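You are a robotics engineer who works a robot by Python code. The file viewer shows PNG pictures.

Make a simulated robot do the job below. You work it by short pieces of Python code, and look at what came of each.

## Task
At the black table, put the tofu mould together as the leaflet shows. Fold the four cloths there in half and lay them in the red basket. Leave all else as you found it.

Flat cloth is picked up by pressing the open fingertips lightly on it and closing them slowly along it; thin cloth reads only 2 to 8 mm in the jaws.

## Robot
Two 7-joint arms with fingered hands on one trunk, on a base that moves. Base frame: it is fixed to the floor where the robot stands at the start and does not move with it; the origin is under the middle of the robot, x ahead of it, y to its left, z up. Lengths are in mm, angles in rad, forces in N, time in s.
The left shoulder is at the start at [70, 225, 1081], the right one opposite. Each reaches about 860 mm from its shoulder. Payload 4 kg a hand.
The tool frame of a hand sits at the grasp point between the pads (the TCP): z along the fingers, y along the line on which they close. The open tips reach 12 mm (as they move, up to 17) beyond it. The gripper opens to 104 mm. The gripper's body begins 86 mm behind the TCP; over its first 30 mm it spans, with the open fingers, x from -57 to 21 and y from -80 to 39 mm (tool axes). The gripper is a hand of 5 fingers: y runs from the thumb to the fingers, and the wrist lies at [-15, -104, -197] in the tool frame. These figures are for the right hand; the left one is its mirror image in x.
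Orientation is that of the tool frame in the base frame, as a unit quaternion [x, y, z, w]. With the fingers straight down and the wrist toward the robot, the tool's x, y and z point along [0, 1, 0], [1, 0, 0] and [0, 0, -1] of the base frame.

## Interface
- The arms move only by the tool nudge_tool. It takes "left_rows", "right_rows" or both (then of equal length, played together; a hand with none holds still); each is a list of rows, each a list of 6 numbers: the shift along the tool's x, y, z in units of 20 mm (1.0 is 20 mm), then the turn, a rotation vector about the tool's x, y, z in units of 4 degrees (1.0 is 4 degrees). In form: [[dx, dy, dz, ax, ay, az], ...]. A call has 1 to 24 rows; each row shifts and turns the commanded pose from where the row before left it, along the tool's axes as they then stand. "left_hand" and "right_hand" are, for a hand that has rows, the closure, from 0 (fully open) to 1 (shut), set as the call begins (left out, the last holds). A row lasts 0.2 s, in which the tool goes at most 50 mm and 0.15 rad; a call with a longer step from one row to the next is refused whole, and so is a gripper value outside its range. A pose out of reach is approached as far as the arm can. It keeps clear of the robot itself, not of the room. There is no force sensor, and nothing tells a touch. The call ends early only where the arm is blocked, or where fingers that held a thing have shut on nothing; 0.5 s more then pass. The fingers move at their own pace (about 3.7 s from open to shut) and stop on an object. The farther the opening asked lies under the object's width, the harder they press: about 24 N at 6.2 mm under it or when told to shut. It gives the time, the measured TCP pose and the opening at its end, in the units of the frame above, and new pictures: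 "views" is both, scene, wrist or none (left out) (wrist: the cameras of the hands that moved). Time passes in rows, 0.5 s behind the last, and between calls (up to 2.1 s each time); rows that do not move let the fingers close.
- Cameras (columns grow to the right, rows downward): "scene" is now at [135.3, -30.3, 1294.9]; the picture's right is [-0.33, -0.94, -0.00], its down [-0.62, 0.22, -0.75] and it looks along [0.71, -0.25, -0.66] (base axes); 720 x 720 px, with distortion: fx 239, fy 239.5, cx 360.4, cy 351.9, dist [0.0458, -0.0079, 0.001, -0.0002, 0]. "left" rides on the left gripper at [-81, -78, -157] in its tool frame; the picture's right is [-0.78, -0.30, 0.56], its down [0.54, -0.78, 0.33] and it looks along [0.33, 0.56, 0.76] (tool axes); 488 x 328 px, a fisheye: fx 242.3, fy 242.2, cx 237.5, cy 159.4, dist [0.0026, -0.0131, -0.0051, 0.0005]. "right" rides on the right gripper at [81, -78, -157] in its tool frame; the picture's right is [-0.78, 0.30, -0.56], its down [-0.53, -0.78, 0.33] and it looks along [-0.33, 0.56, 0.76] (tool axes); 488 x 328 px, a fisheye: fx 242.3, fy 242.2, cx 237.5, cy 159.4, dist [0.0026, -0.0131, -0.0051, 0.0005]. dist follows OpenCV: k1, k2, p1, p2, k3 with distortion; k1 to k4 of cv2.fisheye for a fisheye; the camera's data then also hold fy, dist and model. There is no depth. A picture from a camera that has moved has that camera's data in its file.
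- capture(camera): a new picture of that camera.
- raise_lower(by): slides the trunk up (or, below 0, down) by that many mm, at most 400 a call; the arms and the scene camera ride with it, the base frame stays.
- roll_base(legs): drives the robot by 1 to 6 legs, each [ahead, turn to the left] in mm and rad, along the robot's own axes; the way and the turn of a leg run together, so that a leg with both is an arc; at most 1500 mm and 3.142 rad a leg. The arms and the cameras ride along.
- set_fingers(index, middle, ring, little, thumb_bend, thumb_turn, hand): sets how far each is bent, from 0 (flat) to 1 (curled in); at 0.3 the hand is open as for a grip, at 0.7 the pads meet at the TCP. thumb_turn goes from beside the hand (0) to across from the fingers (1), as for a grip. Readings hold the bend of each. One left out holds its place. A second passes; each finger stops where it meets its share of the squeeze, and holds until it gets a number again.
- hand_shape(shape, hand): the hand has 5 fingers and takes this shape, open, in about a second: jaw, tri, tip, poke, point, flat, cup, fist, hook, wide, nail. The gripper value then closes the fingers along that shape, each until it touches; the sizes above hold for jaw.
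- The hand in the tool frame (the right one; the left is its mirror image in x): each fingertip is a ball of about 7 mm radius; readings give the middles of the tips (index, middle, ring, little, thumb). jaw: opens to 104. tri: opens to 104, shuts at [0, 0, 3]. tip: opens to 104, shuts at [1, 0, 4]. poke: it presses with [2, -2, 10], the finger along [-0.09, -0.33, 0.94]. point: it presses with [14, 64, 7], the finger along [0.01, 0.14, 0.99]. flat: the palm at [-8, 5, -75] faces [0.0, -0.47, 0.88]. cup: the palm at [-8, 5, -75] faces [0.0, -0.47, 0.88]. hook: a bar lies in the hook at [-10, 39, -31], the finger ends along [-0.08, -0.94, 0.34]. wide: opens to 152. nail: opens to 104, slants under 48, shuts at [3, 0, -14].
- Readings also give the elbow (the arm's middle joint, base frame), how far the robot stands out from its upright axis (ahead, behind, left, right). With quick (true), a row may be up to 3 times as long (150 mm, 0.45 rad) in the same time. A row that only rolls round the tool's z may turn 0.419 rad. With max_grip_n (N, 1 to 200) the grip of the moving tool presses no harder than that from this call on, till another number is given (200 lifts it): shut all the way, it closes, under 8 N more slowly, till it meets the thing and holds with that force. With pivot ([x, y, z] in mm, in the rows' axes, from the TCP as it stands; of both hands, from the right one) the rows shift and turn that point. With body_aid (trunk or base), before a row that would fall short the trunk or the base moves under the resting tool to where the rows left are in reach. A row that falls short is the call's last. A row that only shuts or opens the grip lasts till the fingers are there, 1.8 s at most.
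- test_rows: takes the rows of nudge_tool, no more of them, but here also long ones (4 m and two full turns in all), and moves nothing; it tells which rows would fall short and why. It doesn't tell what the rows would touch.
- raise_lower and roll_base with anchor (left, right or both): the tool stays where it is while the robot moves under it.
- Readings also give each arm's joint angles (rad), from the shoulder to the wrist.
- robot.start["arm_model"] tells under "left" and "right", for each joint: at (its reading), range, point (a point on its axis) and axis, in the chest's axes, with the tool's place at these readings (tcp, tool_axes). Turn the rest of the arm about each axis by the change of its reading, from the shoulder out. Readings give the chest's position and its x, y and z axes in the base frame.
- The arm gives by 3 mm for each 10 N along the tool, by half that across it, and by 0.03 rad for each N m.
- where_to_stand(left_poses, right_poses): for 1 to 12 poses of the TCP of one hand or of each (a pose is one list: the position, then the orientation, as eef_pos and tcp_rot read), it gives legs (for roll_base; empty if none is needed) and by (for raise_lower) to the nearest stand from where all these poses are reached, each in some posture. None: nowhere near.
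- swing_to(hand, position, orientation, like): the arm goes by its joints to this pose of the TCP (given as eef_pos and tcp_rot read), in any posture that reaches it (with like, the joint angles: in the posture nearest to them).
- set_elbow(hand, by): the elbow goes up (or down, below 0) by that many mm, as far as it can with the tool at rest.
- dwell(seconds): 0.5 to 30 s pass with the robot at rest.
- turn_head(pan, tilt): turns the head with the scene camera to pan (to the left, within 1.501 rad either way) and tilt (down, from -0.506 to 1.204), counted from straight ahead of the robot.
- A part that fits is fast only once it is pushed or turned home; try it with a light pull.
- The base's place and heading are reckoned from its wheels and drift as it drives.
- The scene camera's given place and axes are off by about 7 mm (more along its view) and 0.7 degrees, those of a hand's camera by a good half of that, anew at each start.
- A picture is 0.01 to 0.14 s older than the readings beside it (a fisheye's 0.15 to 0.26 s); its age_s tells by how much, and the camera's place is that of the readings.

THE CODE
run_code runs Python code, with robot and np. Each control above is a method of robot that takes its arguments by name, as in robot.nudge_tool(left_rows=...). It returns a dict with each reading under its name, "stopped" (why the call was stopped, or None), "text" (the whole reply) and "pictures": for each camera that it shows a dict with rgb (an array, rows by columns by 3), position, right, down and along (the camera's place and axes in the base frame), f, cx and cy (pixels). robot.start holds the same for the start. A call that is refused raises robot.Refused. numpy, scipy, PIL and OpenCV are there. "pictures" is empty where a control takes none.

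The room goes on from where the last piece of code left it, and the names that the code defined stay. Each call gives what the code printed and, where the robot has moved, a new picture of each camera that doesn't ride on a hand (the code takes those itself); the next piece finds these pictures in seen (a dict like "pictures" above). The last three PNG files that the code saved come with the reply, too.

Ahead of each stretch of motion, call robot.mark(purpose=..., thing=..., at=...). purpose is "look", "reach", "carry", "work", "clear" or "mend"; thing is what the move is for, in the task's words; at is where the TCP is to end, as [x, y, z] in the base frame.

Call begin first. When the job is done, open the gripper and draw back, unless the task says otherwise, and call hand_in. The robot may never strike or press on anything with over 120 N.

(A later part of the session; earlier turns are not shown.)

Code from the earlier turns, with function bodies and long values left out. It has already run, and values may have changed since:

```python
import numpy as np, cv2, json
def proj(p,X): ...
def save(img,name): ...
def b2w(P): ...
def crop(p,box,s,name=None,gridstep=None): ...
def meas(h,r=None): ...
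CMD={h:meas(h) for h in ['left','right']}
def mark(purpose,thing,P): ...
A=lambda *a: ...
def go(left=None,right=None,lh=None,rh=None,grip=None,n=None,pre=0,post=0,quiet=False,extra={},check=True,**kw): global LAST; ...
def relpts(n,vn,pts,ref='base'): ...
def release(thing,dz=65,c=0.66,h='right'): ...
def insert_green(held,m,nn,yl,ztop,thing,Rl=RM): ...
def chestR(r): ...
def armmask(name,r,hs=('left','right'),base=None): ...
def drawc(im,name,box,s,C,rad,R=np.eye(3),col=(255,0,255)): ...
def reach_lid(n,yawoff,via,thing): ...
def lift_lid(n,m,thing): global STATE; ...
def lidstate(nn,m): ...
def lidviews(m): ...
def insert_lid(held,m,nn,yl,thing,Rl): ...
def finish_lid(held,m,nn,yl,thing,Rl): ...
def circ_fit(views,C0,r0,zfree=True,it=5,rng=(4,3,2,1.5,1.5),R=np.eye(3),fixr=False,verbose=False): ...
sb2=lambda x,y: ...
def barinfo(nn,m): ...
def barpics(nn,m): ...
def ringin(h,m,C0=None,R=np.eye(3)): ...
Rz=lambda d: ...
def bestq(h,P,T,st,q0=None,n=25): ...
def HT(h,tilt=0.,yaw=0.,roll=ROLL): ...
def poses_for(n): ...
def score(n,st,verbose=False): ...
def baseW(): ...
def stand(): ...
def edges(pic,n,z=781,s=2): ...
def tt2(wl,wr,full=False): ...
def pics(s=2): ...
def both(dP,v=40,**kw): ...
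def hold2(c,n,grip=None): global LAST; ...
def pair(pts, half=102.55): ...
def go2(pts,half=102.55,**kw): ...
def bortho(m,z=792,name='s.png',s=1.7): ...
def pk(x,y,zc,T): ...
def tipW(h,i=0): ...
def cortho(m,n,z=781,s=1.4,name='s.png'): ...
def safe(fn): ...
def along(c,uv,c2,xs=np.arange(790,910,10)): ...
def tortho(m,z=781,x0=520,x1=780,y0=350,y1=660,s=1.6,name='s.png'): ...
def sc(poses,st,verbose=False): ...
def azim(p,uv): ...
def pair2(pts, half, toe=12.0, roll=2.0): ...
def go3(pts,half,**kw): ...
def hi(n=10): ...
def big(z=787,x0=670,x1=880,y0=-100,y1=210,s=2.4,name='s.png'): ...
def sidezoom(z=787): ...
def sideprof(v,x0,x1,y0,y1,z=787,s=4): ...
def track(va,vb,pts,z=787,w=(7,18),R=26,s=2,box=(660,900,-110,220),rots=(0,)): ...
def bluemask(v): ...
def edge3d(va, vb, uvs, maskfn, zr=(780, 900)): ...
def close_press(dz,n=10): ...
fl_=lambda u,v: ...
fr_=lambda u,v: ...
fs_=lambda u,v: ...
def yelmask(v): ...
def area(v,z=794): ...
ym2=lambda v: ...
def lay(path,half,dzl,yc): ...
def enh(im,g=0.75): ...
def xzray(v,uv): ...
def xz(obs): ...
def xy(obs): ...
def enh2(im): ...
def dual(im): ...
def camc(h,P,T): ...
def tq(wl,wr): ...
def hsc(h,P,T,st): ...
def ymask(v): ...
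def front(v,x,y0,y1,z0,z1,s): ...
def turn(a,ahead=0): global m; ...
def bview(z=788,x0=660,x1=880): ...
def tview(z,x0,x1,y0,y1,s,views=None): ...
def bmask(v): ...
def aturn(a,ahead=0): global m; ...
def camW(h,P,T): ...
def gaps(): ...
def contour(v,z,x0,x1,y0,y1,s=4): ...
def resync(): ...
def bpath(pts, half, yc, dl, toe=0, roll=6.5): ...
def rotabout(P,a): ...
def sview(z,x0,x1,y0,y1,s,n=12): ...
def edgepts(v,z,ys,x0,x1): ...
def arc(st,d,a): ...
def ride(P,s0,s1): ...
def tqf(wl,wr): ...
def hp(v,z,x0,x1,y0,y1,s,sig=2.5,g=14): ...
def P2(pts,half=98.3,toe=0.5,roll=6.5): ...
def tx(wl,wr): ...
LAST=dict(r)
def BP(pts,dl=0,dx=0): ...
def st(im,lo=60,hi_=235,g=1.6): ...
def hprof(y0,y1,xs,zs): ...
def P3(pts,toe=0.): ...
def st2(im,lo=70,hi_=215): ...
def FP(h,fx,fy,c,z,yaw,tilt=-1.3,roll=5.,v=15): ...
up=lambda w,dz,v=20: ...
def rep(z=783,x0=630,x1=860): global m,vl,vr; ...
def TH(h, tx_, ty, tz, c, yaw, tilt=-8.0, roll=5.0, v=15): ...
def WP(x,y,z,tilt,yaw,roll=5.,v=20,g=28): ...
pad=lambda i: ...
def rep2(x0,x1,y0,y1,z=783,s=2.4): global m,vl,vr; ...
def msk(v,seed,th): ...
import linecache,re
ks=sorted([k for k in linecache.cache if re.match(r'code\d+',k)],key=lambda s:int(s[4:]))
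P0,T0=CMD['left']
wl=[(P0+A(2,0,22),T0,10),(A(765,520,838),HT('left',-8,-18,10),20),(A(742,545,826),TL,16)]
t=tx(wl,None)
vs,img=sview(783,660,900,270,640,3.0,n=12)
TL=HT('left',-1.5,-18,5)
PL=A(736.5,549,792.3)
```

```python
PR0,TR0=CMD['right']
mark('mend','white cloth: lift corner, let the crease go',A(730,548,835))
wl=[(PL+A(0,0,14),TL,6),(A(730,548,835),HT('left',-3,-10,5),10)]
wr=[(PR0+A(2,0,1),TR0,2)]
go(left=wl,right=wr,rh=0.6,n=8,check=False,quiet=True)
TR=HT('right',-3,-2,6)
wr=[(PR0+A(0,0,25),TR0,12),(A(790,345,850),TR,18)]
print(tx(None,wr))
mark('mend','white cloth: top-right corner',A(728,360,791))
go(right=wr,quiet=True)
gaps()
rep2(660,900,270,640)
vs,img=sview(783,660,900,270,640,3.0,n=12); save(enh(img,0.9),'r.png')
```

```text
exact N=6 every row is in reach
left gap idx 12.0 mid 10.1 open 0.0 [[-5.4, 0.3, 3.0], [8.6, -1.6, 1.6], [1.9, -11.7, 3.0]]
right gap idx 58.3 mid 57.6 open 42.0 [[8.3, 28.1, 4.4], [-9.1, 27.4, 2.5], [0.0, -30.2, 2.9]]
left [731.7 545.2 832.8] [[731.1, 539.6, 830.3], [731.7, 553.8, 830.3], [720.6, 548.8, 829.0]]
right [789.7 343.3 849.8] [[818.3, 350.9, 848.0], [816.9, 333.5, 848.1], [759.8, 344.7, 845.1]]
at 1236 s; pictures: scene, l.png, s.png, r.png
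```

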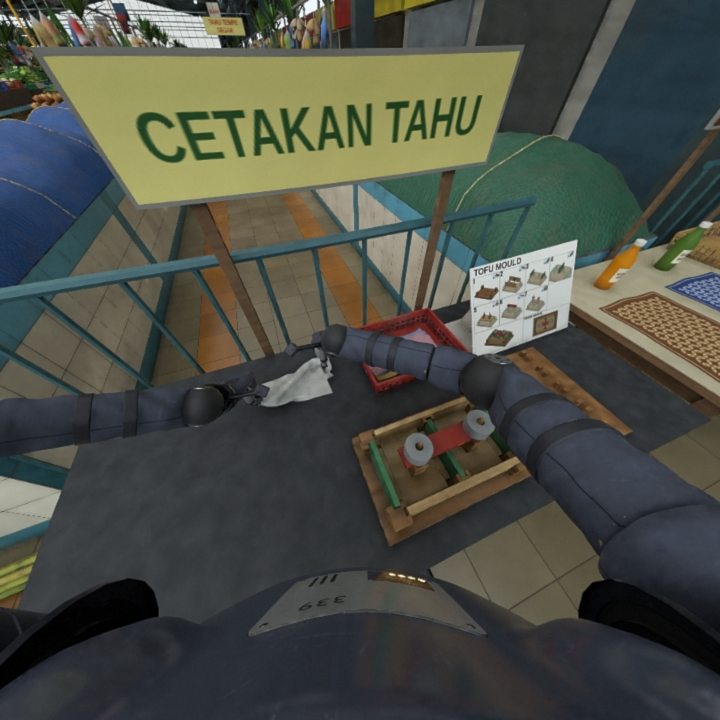

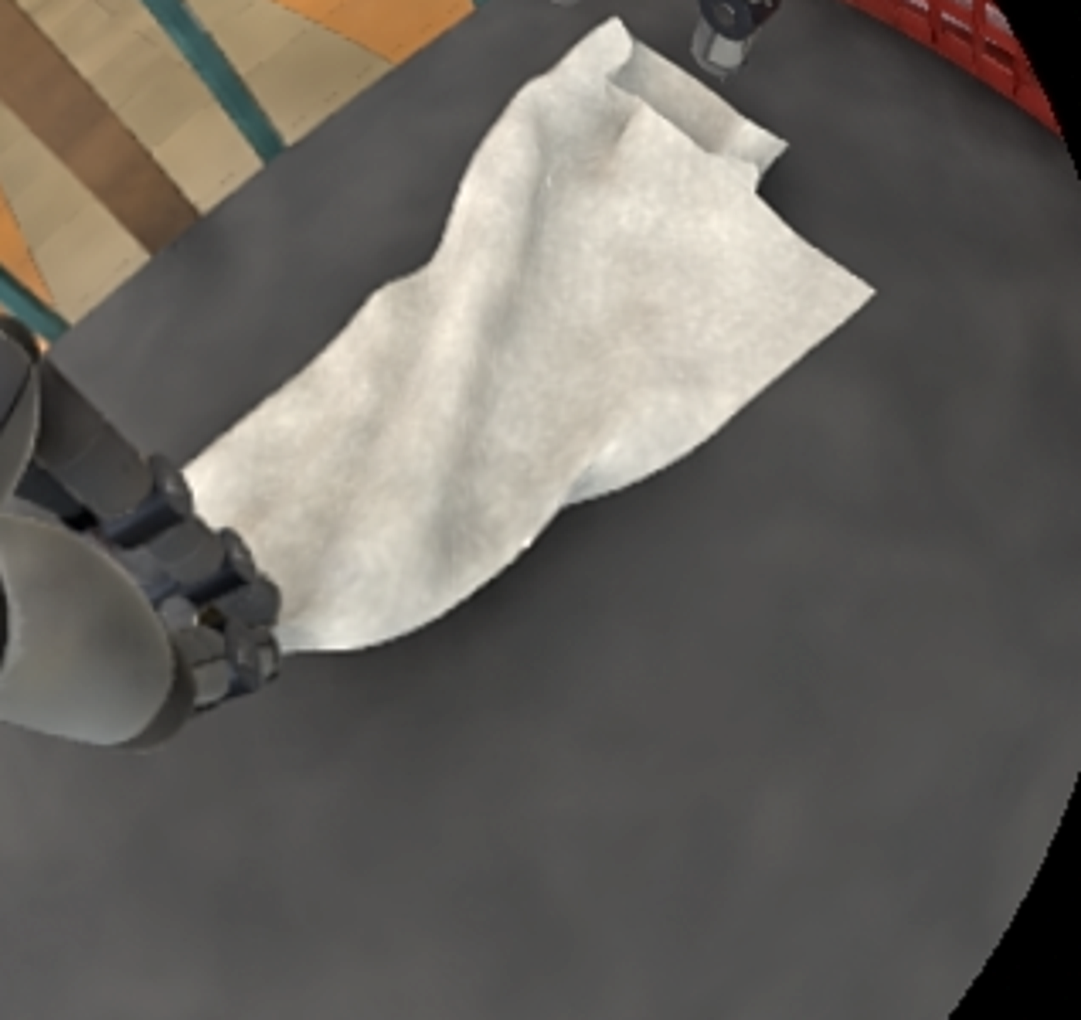

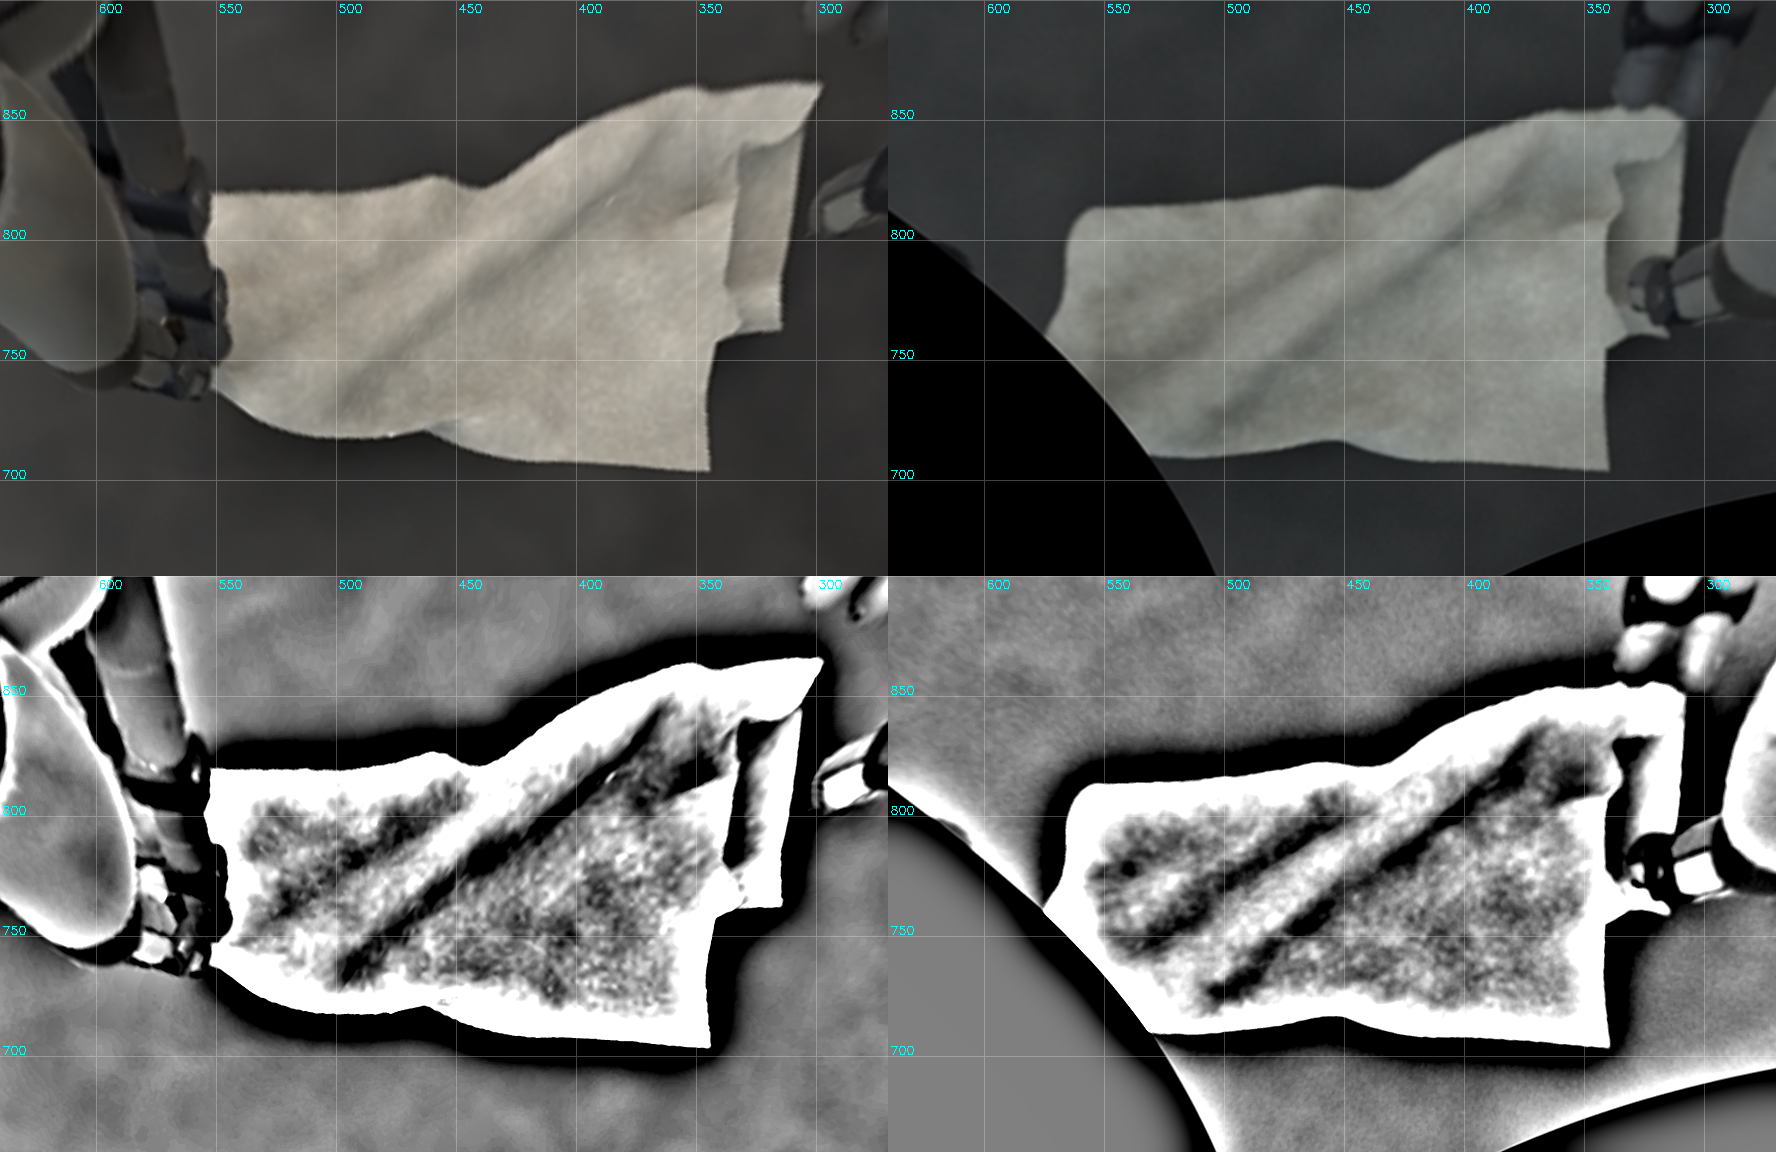

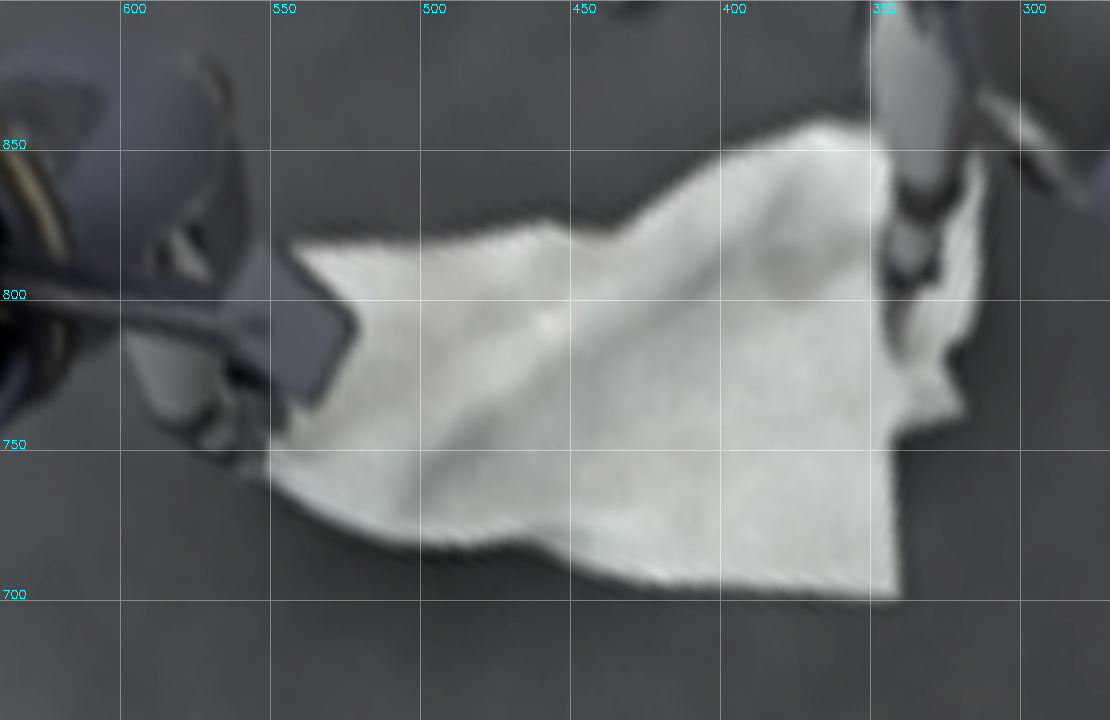

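```python
TR=HT('right',-1.3,-2,4.2); PR=A(729.5,365,790.7)
TL=HT('left',-3,-12,10); PL=A(728,552,840)
print(np.linalg.norm(camW('left',PL,TL)-camW('right',PR,TR)))
wl=[(PL,TL,6)]; wr=[(A(742,361,822),TR,18),(PR+A(0,0,10),TR,10),(PR,TR,4)]
t=tx(wl,wr); print(t)
if 'every' in t:
    mark('mend','white cloth: top-right corner',PR)
    go(left=wl,right=wr,rh=0.68,post=1,quiet=True)
    print(b2w(LAST['right_elbow']).round())
    rep2(660,820,290,450,s=4)
```

```text
98.92572652624838
exact N=10 every row is in reach
[ 417.  113. 1050.]
left [728.9 548.6 838.7] [[728.1, 542.8, 836.7], [729.2, 556.9, 835.5], [718.0, 552.3, 834.8]]
right [729.7 364.2 792.1] [[754.0, 371.5, 789.4], [752.7, 354.0, 788.3], [704.5, 365.0, 788.5]]
at 1238 s; pictures: scene, l.png, r.png, s.png
```

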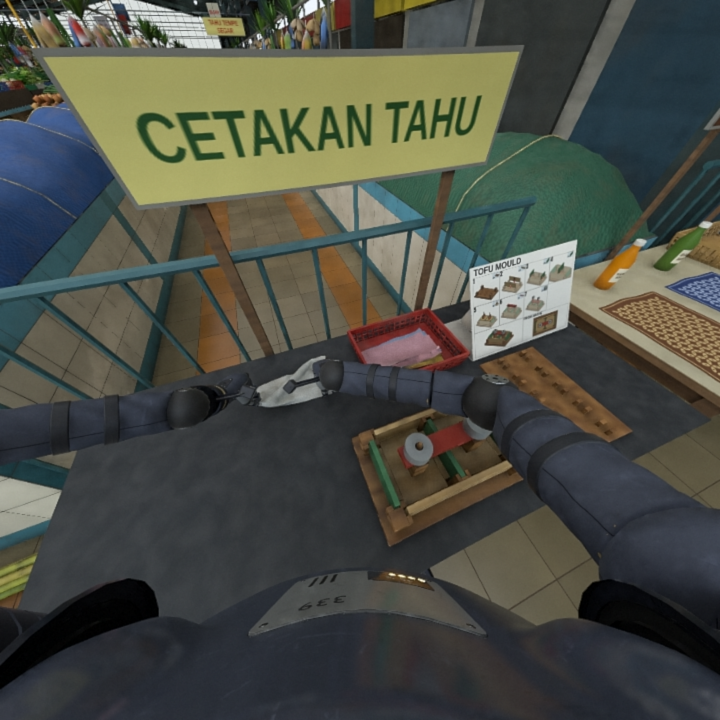

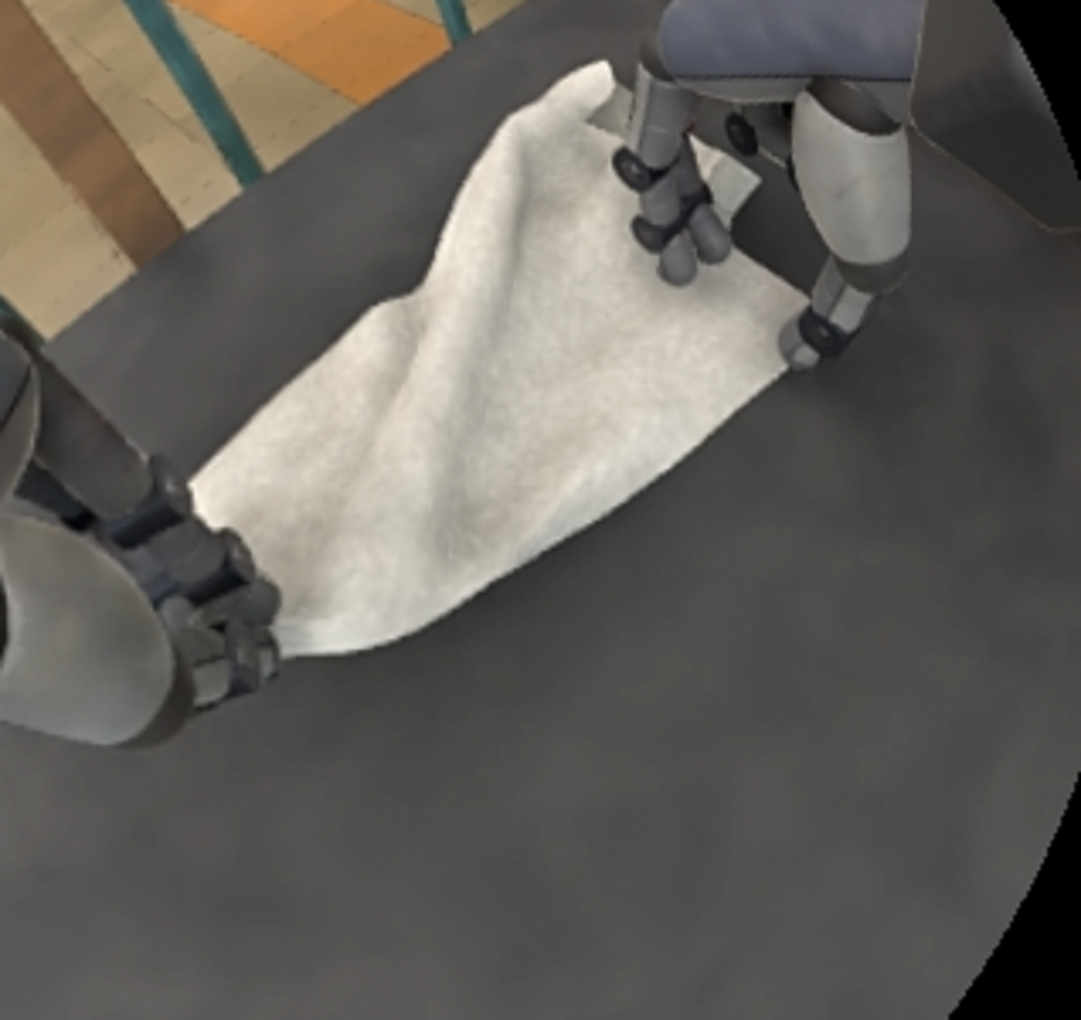

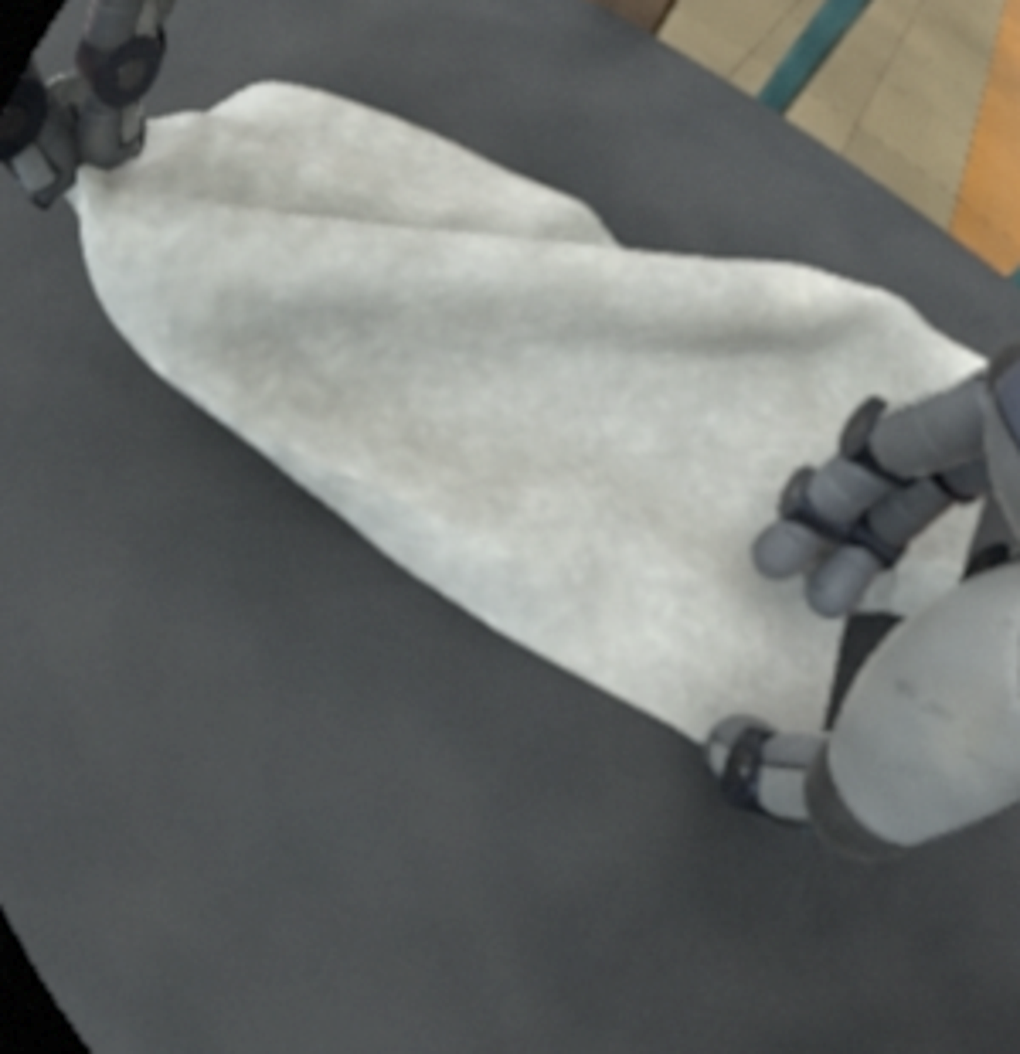

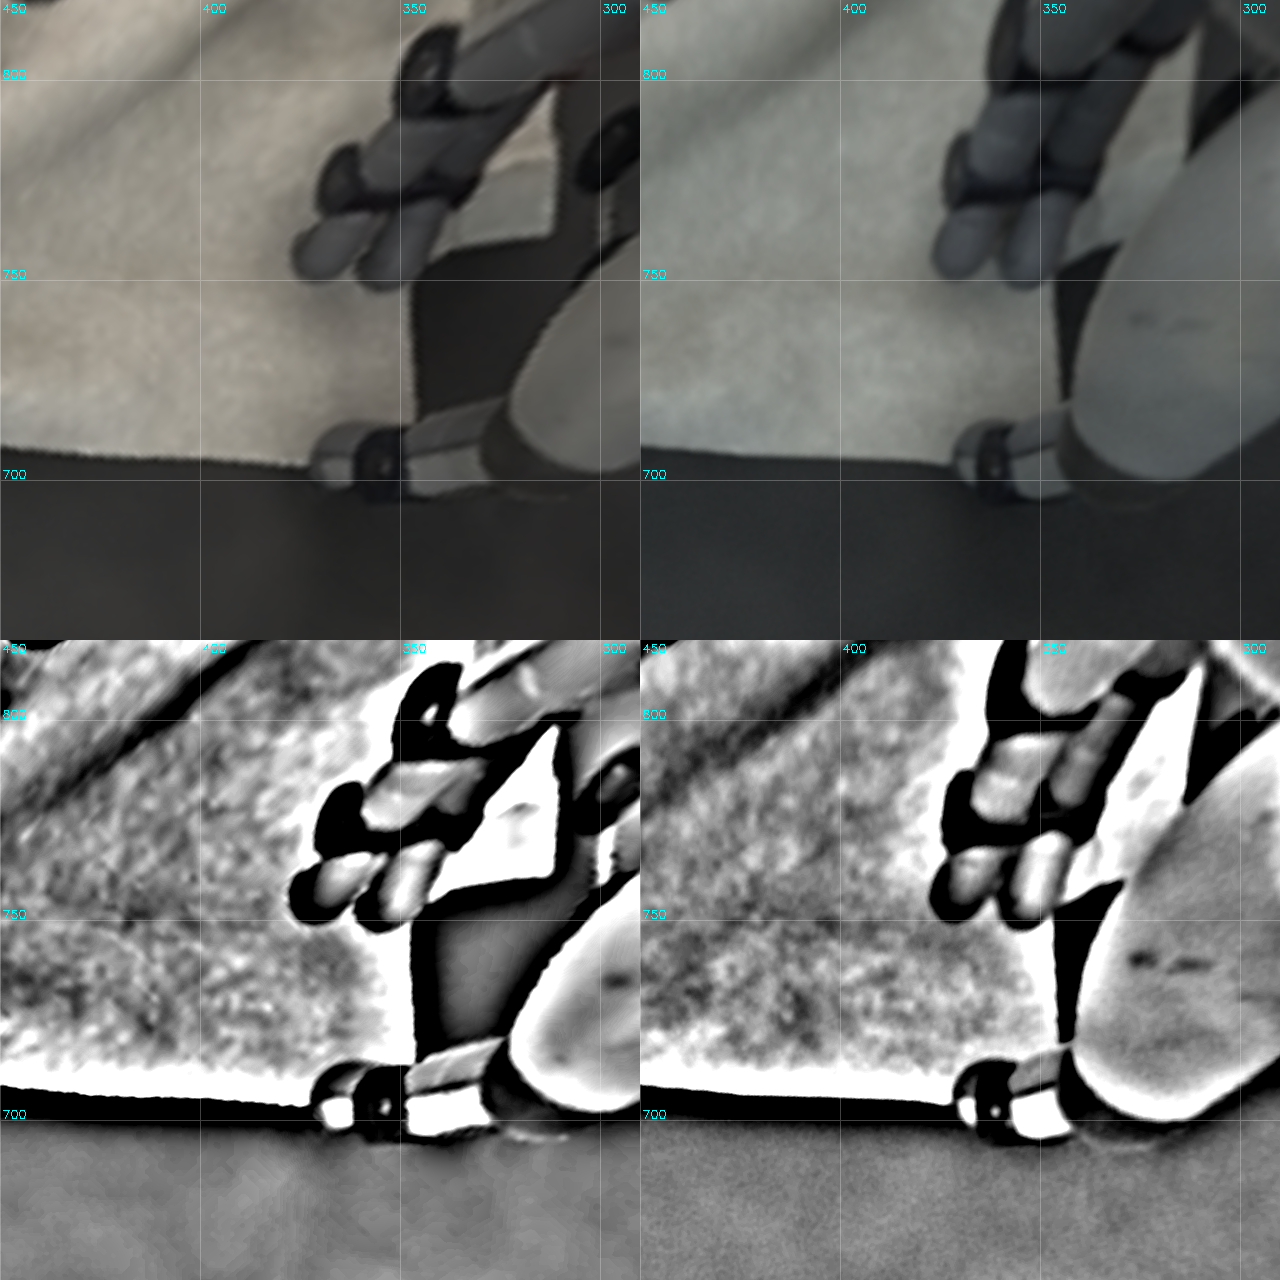

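```python
mark('mend','white cloth: top-right corner',PR+A(-3,0,0))
go(right=[(PR+A(-3,0,-1.0),TR,5)],rh=1.0,post=9,check=False,quiet=True)
gaps()
m=pics(); vl,vr=hi(10)
uv=proj(vl,meas('right')[0])[0]
a=enh(crop(vl,(int(uv[0])-55,int(uv[1])-55,int(uv[0])+55,int(uv[1])+45),7),0.8)
b=enh(crop(vr,(170,140,280,240),7),0.8)
save(np.hstack([a,b]),'s.png')
```

```text
left gap idx 12.0 mid 9.1 open 0.0 [[-5.4, 0.3, 3.0], [9.6, -2.6, 1.9], [1.9, -11.7, 3.0]]
right gap idx 2.9 mid 5.9 open 1.4 [[11.3, 3.8, 2.7], [-8.8, 6.8, 2.6], [2.0, 0.9, -0.3]]
at 1241 s; pictures: scene, l.png, r.png, s.png
```

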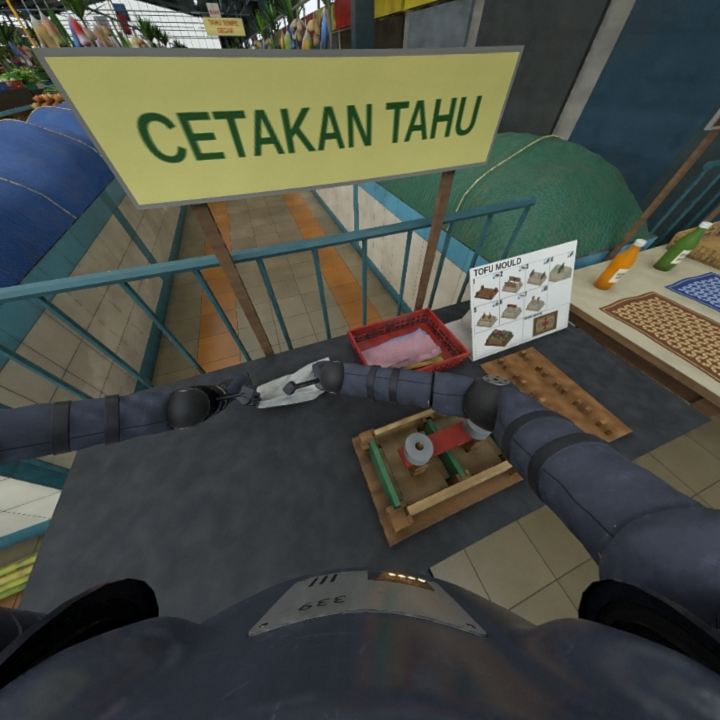

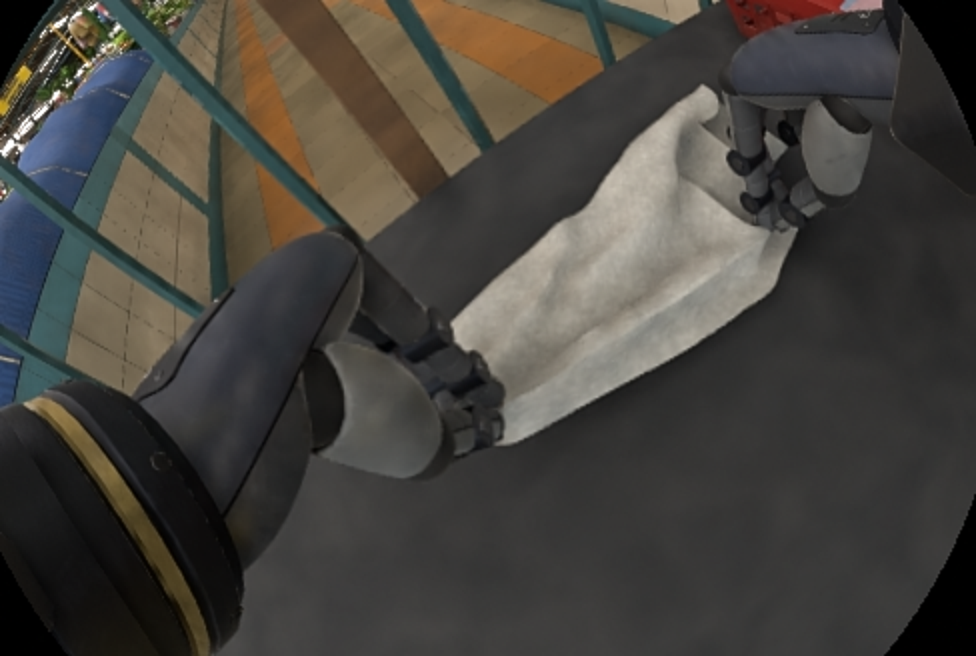

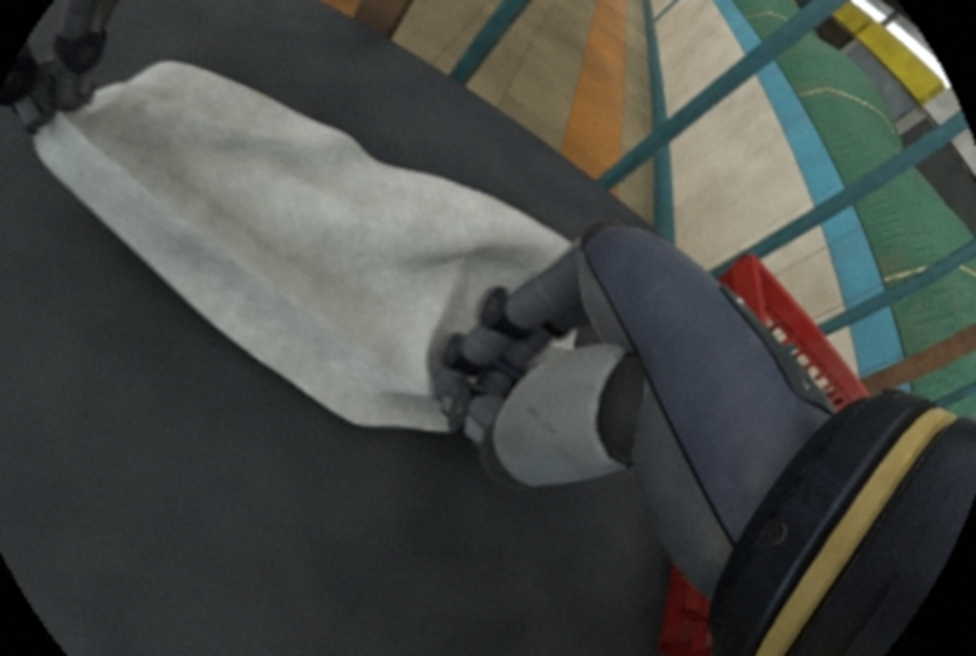

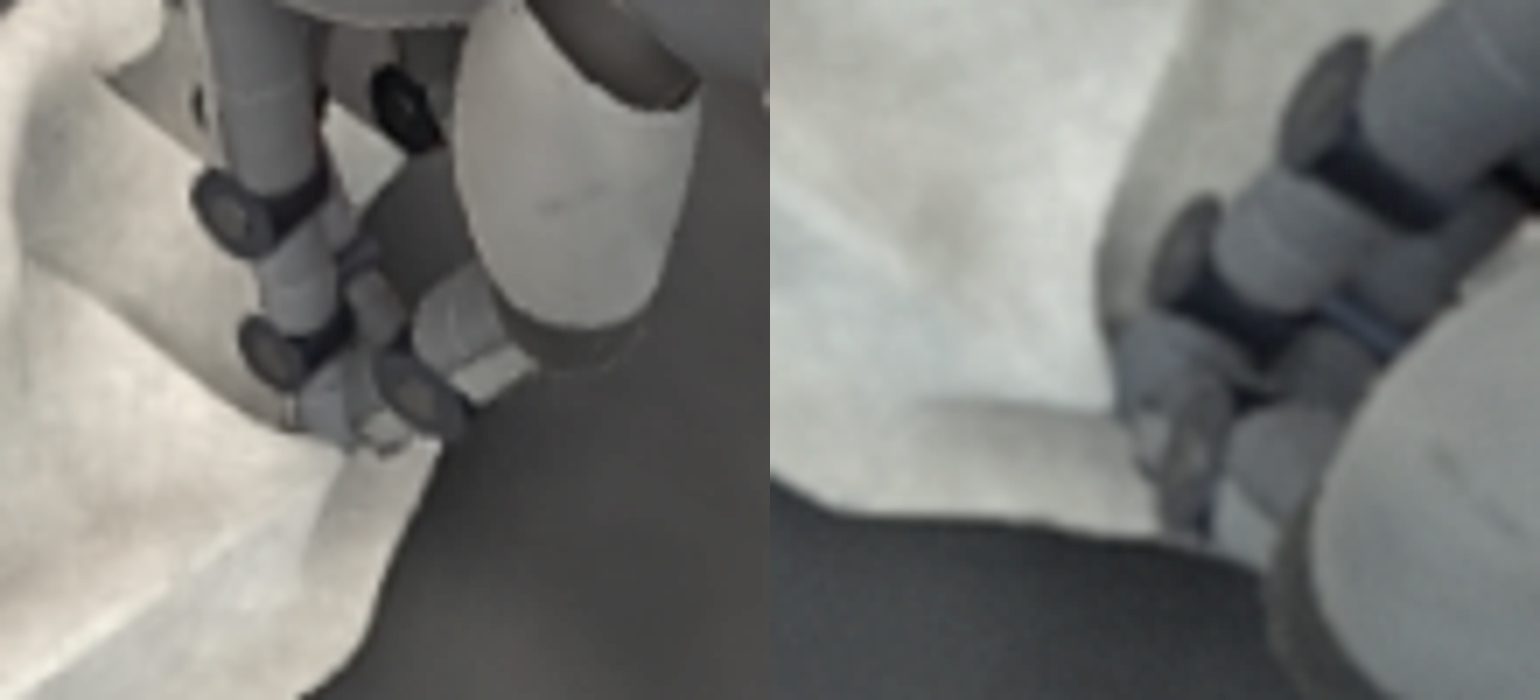

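```python
mark('mend','white cloth: top-right corner',PR+A(-3,0,20))
go(right=[(PR+A(-3,0,20),TR,7)],post=1,quiet=True)
gaps()
rep2(660,820,290,470,s=4)
```

```text
left gap idx 12.0 mid 9.7 open 0.0 [[-5.4, 0.3, 3.0], [9.0, -2.0, 1.3], [1.9, -11.7, 3.0]]
right gap idx 4.9 mid 5.7 open 1.2 [[4.3, 6.0, 4.4], [-9.6, 6.8, 1.7], [-0.9, 1.1, -1.1]]
left [729.3 548.8 838.3] [[728.5, 543.0, 836.3], [729.3, 557.6, 835.3], [718.3, 552.5, 834.4]]
right [726.4 363.5 809.8] [[732.7, 367.9, 805.9], [733.0, 353.8, 807.6], [727.5, 362.5, 810.9]]
at 1242 s; pictures: scene, l.png, r.png, s.png
```

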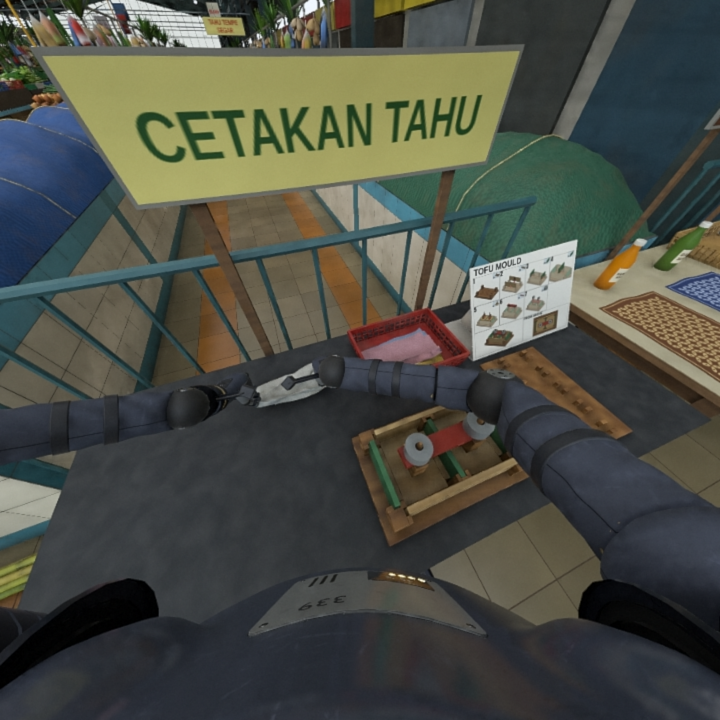

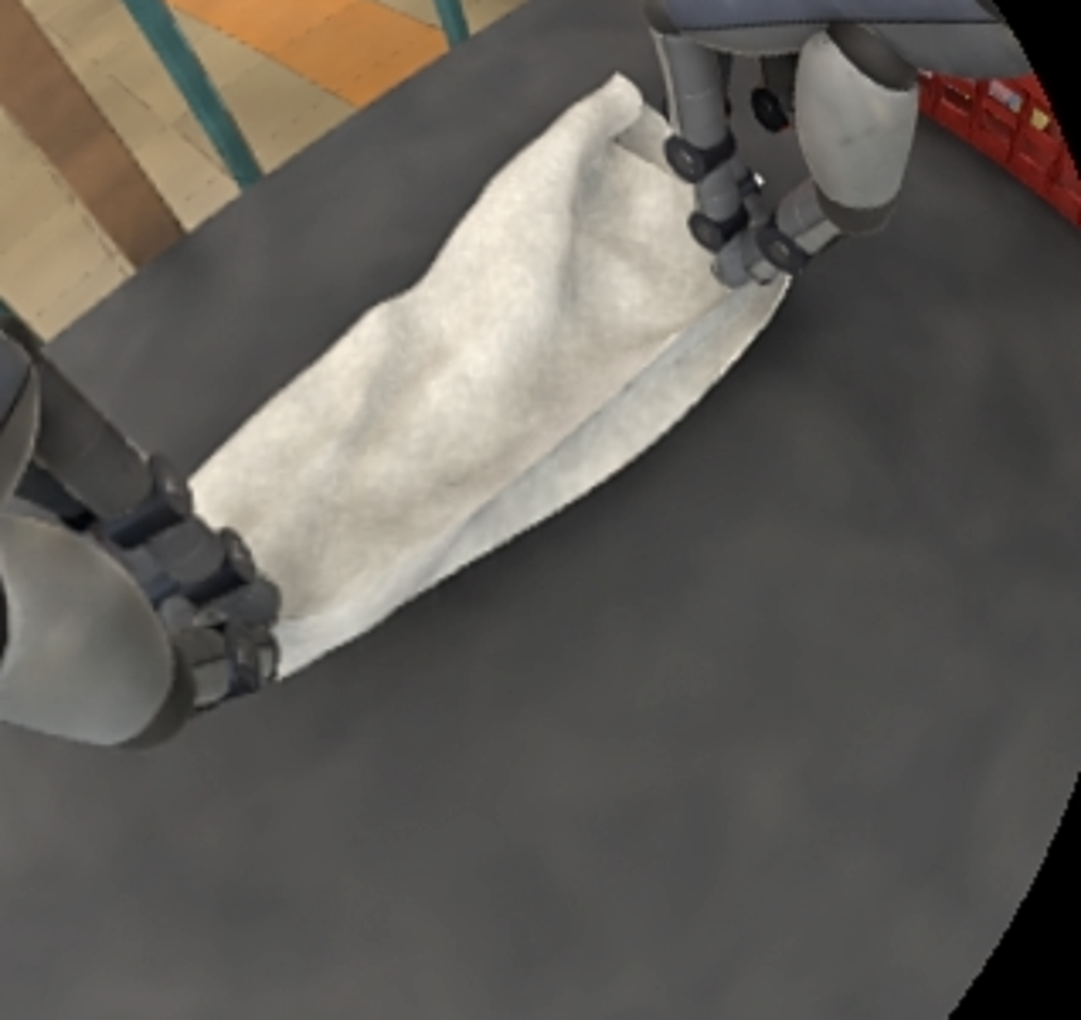

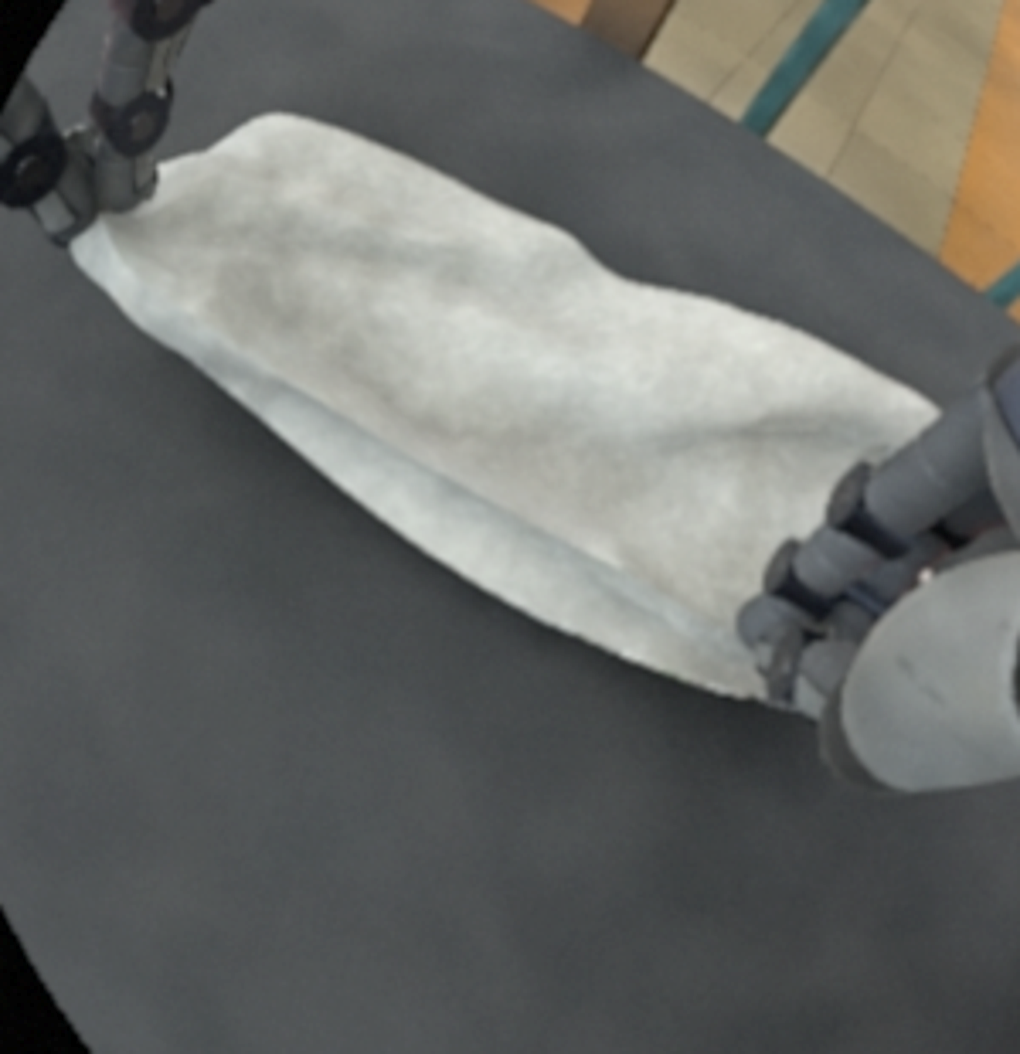

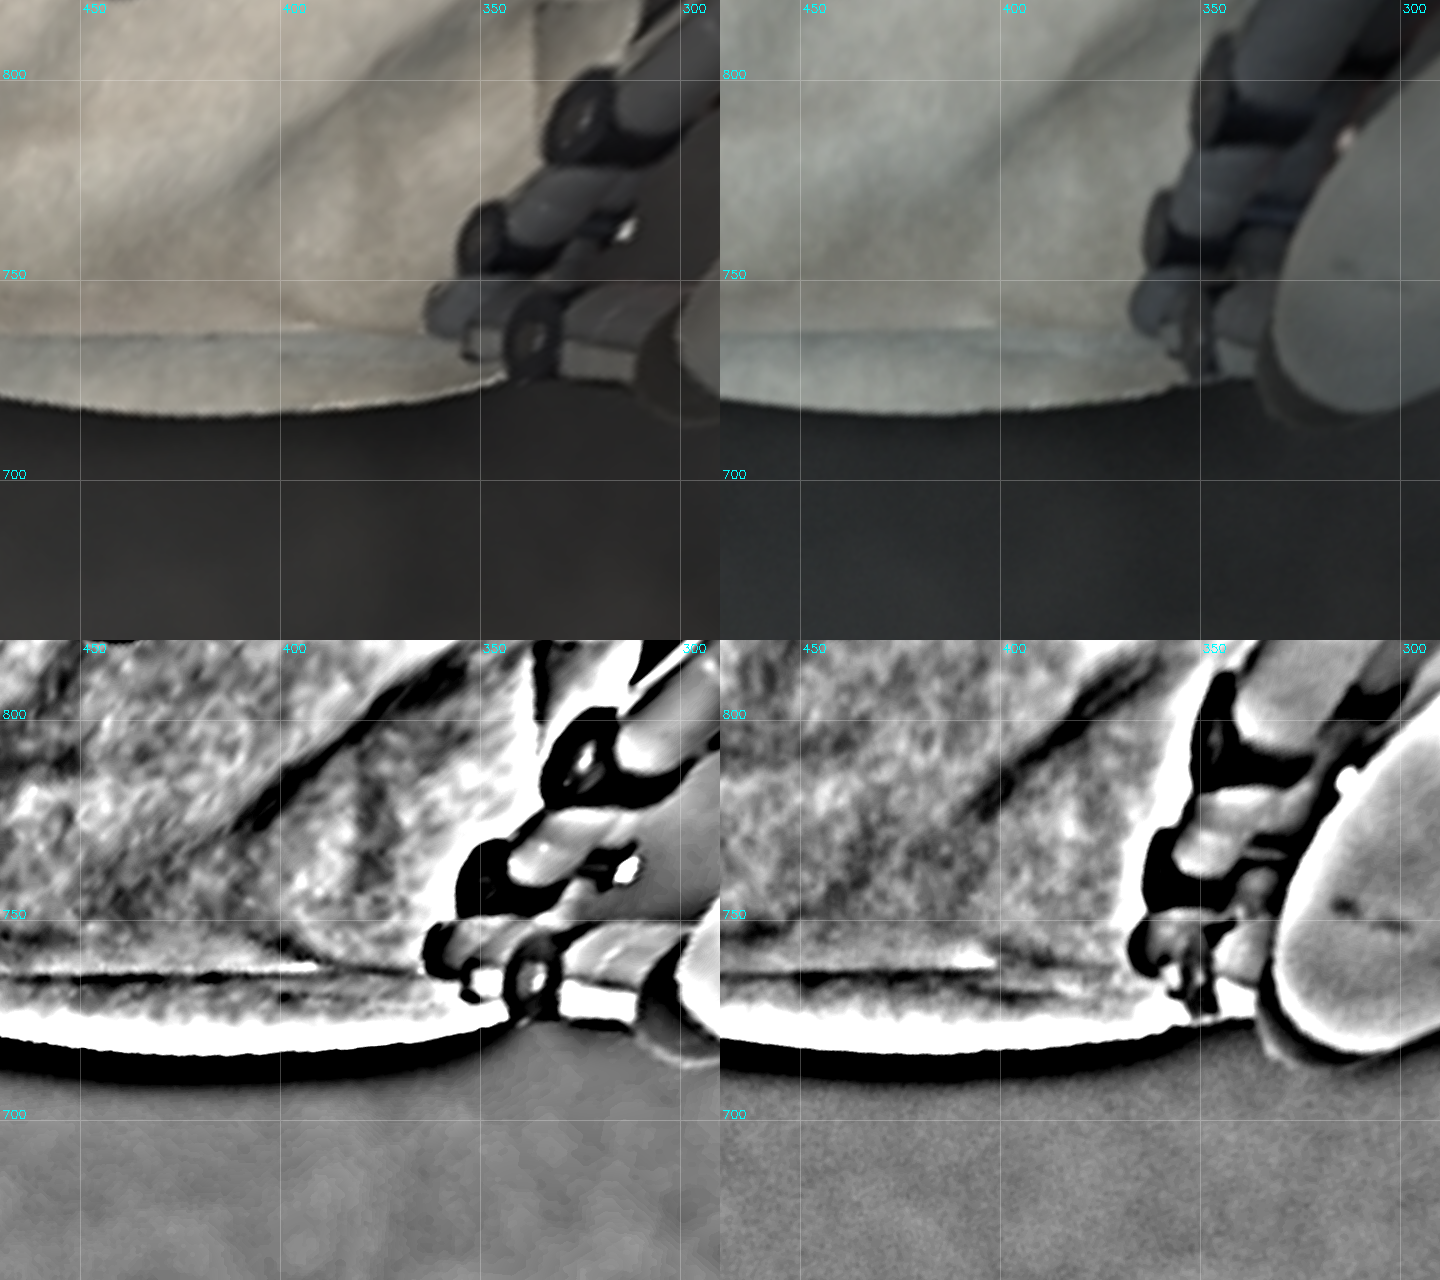

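```python
mark('mend','white cloth: top-right corner',A(727,367,812))
go(right=[(A(727,367,813),TR,2)],rh=0.70,n=6,check=False,quiet=True)
gaps()
rep2(660,820,290,470,s=4)
```

```text
left gap idx 12.0 mid 9.7 open 0.0 [[-5.4, 0.3, 3.0], [9.0, -2.0, 1.3], [1.9, -11.7, 3.0]]
right gap idx 45.2 mid 45.9 open 32.2 [[8.9, 22.0, 4.4], [-9.2, 22.7, 3.9], [-0.4, -23.2, 3.4]]
left [729.2 548.7 838.3] [[728.4, 542.9, 836.3], [729.2, 557.6, 835.3], [718.2, 552.5, 834.4]]
right [727.2 365.8 812.9] [[749.7, 374.2, 809.7], [749.7, 356.1, 809.0], [704.2, 366.5, 808.8]]
at 1244 s; pictures: scene, l.png, r.png, s.png
```

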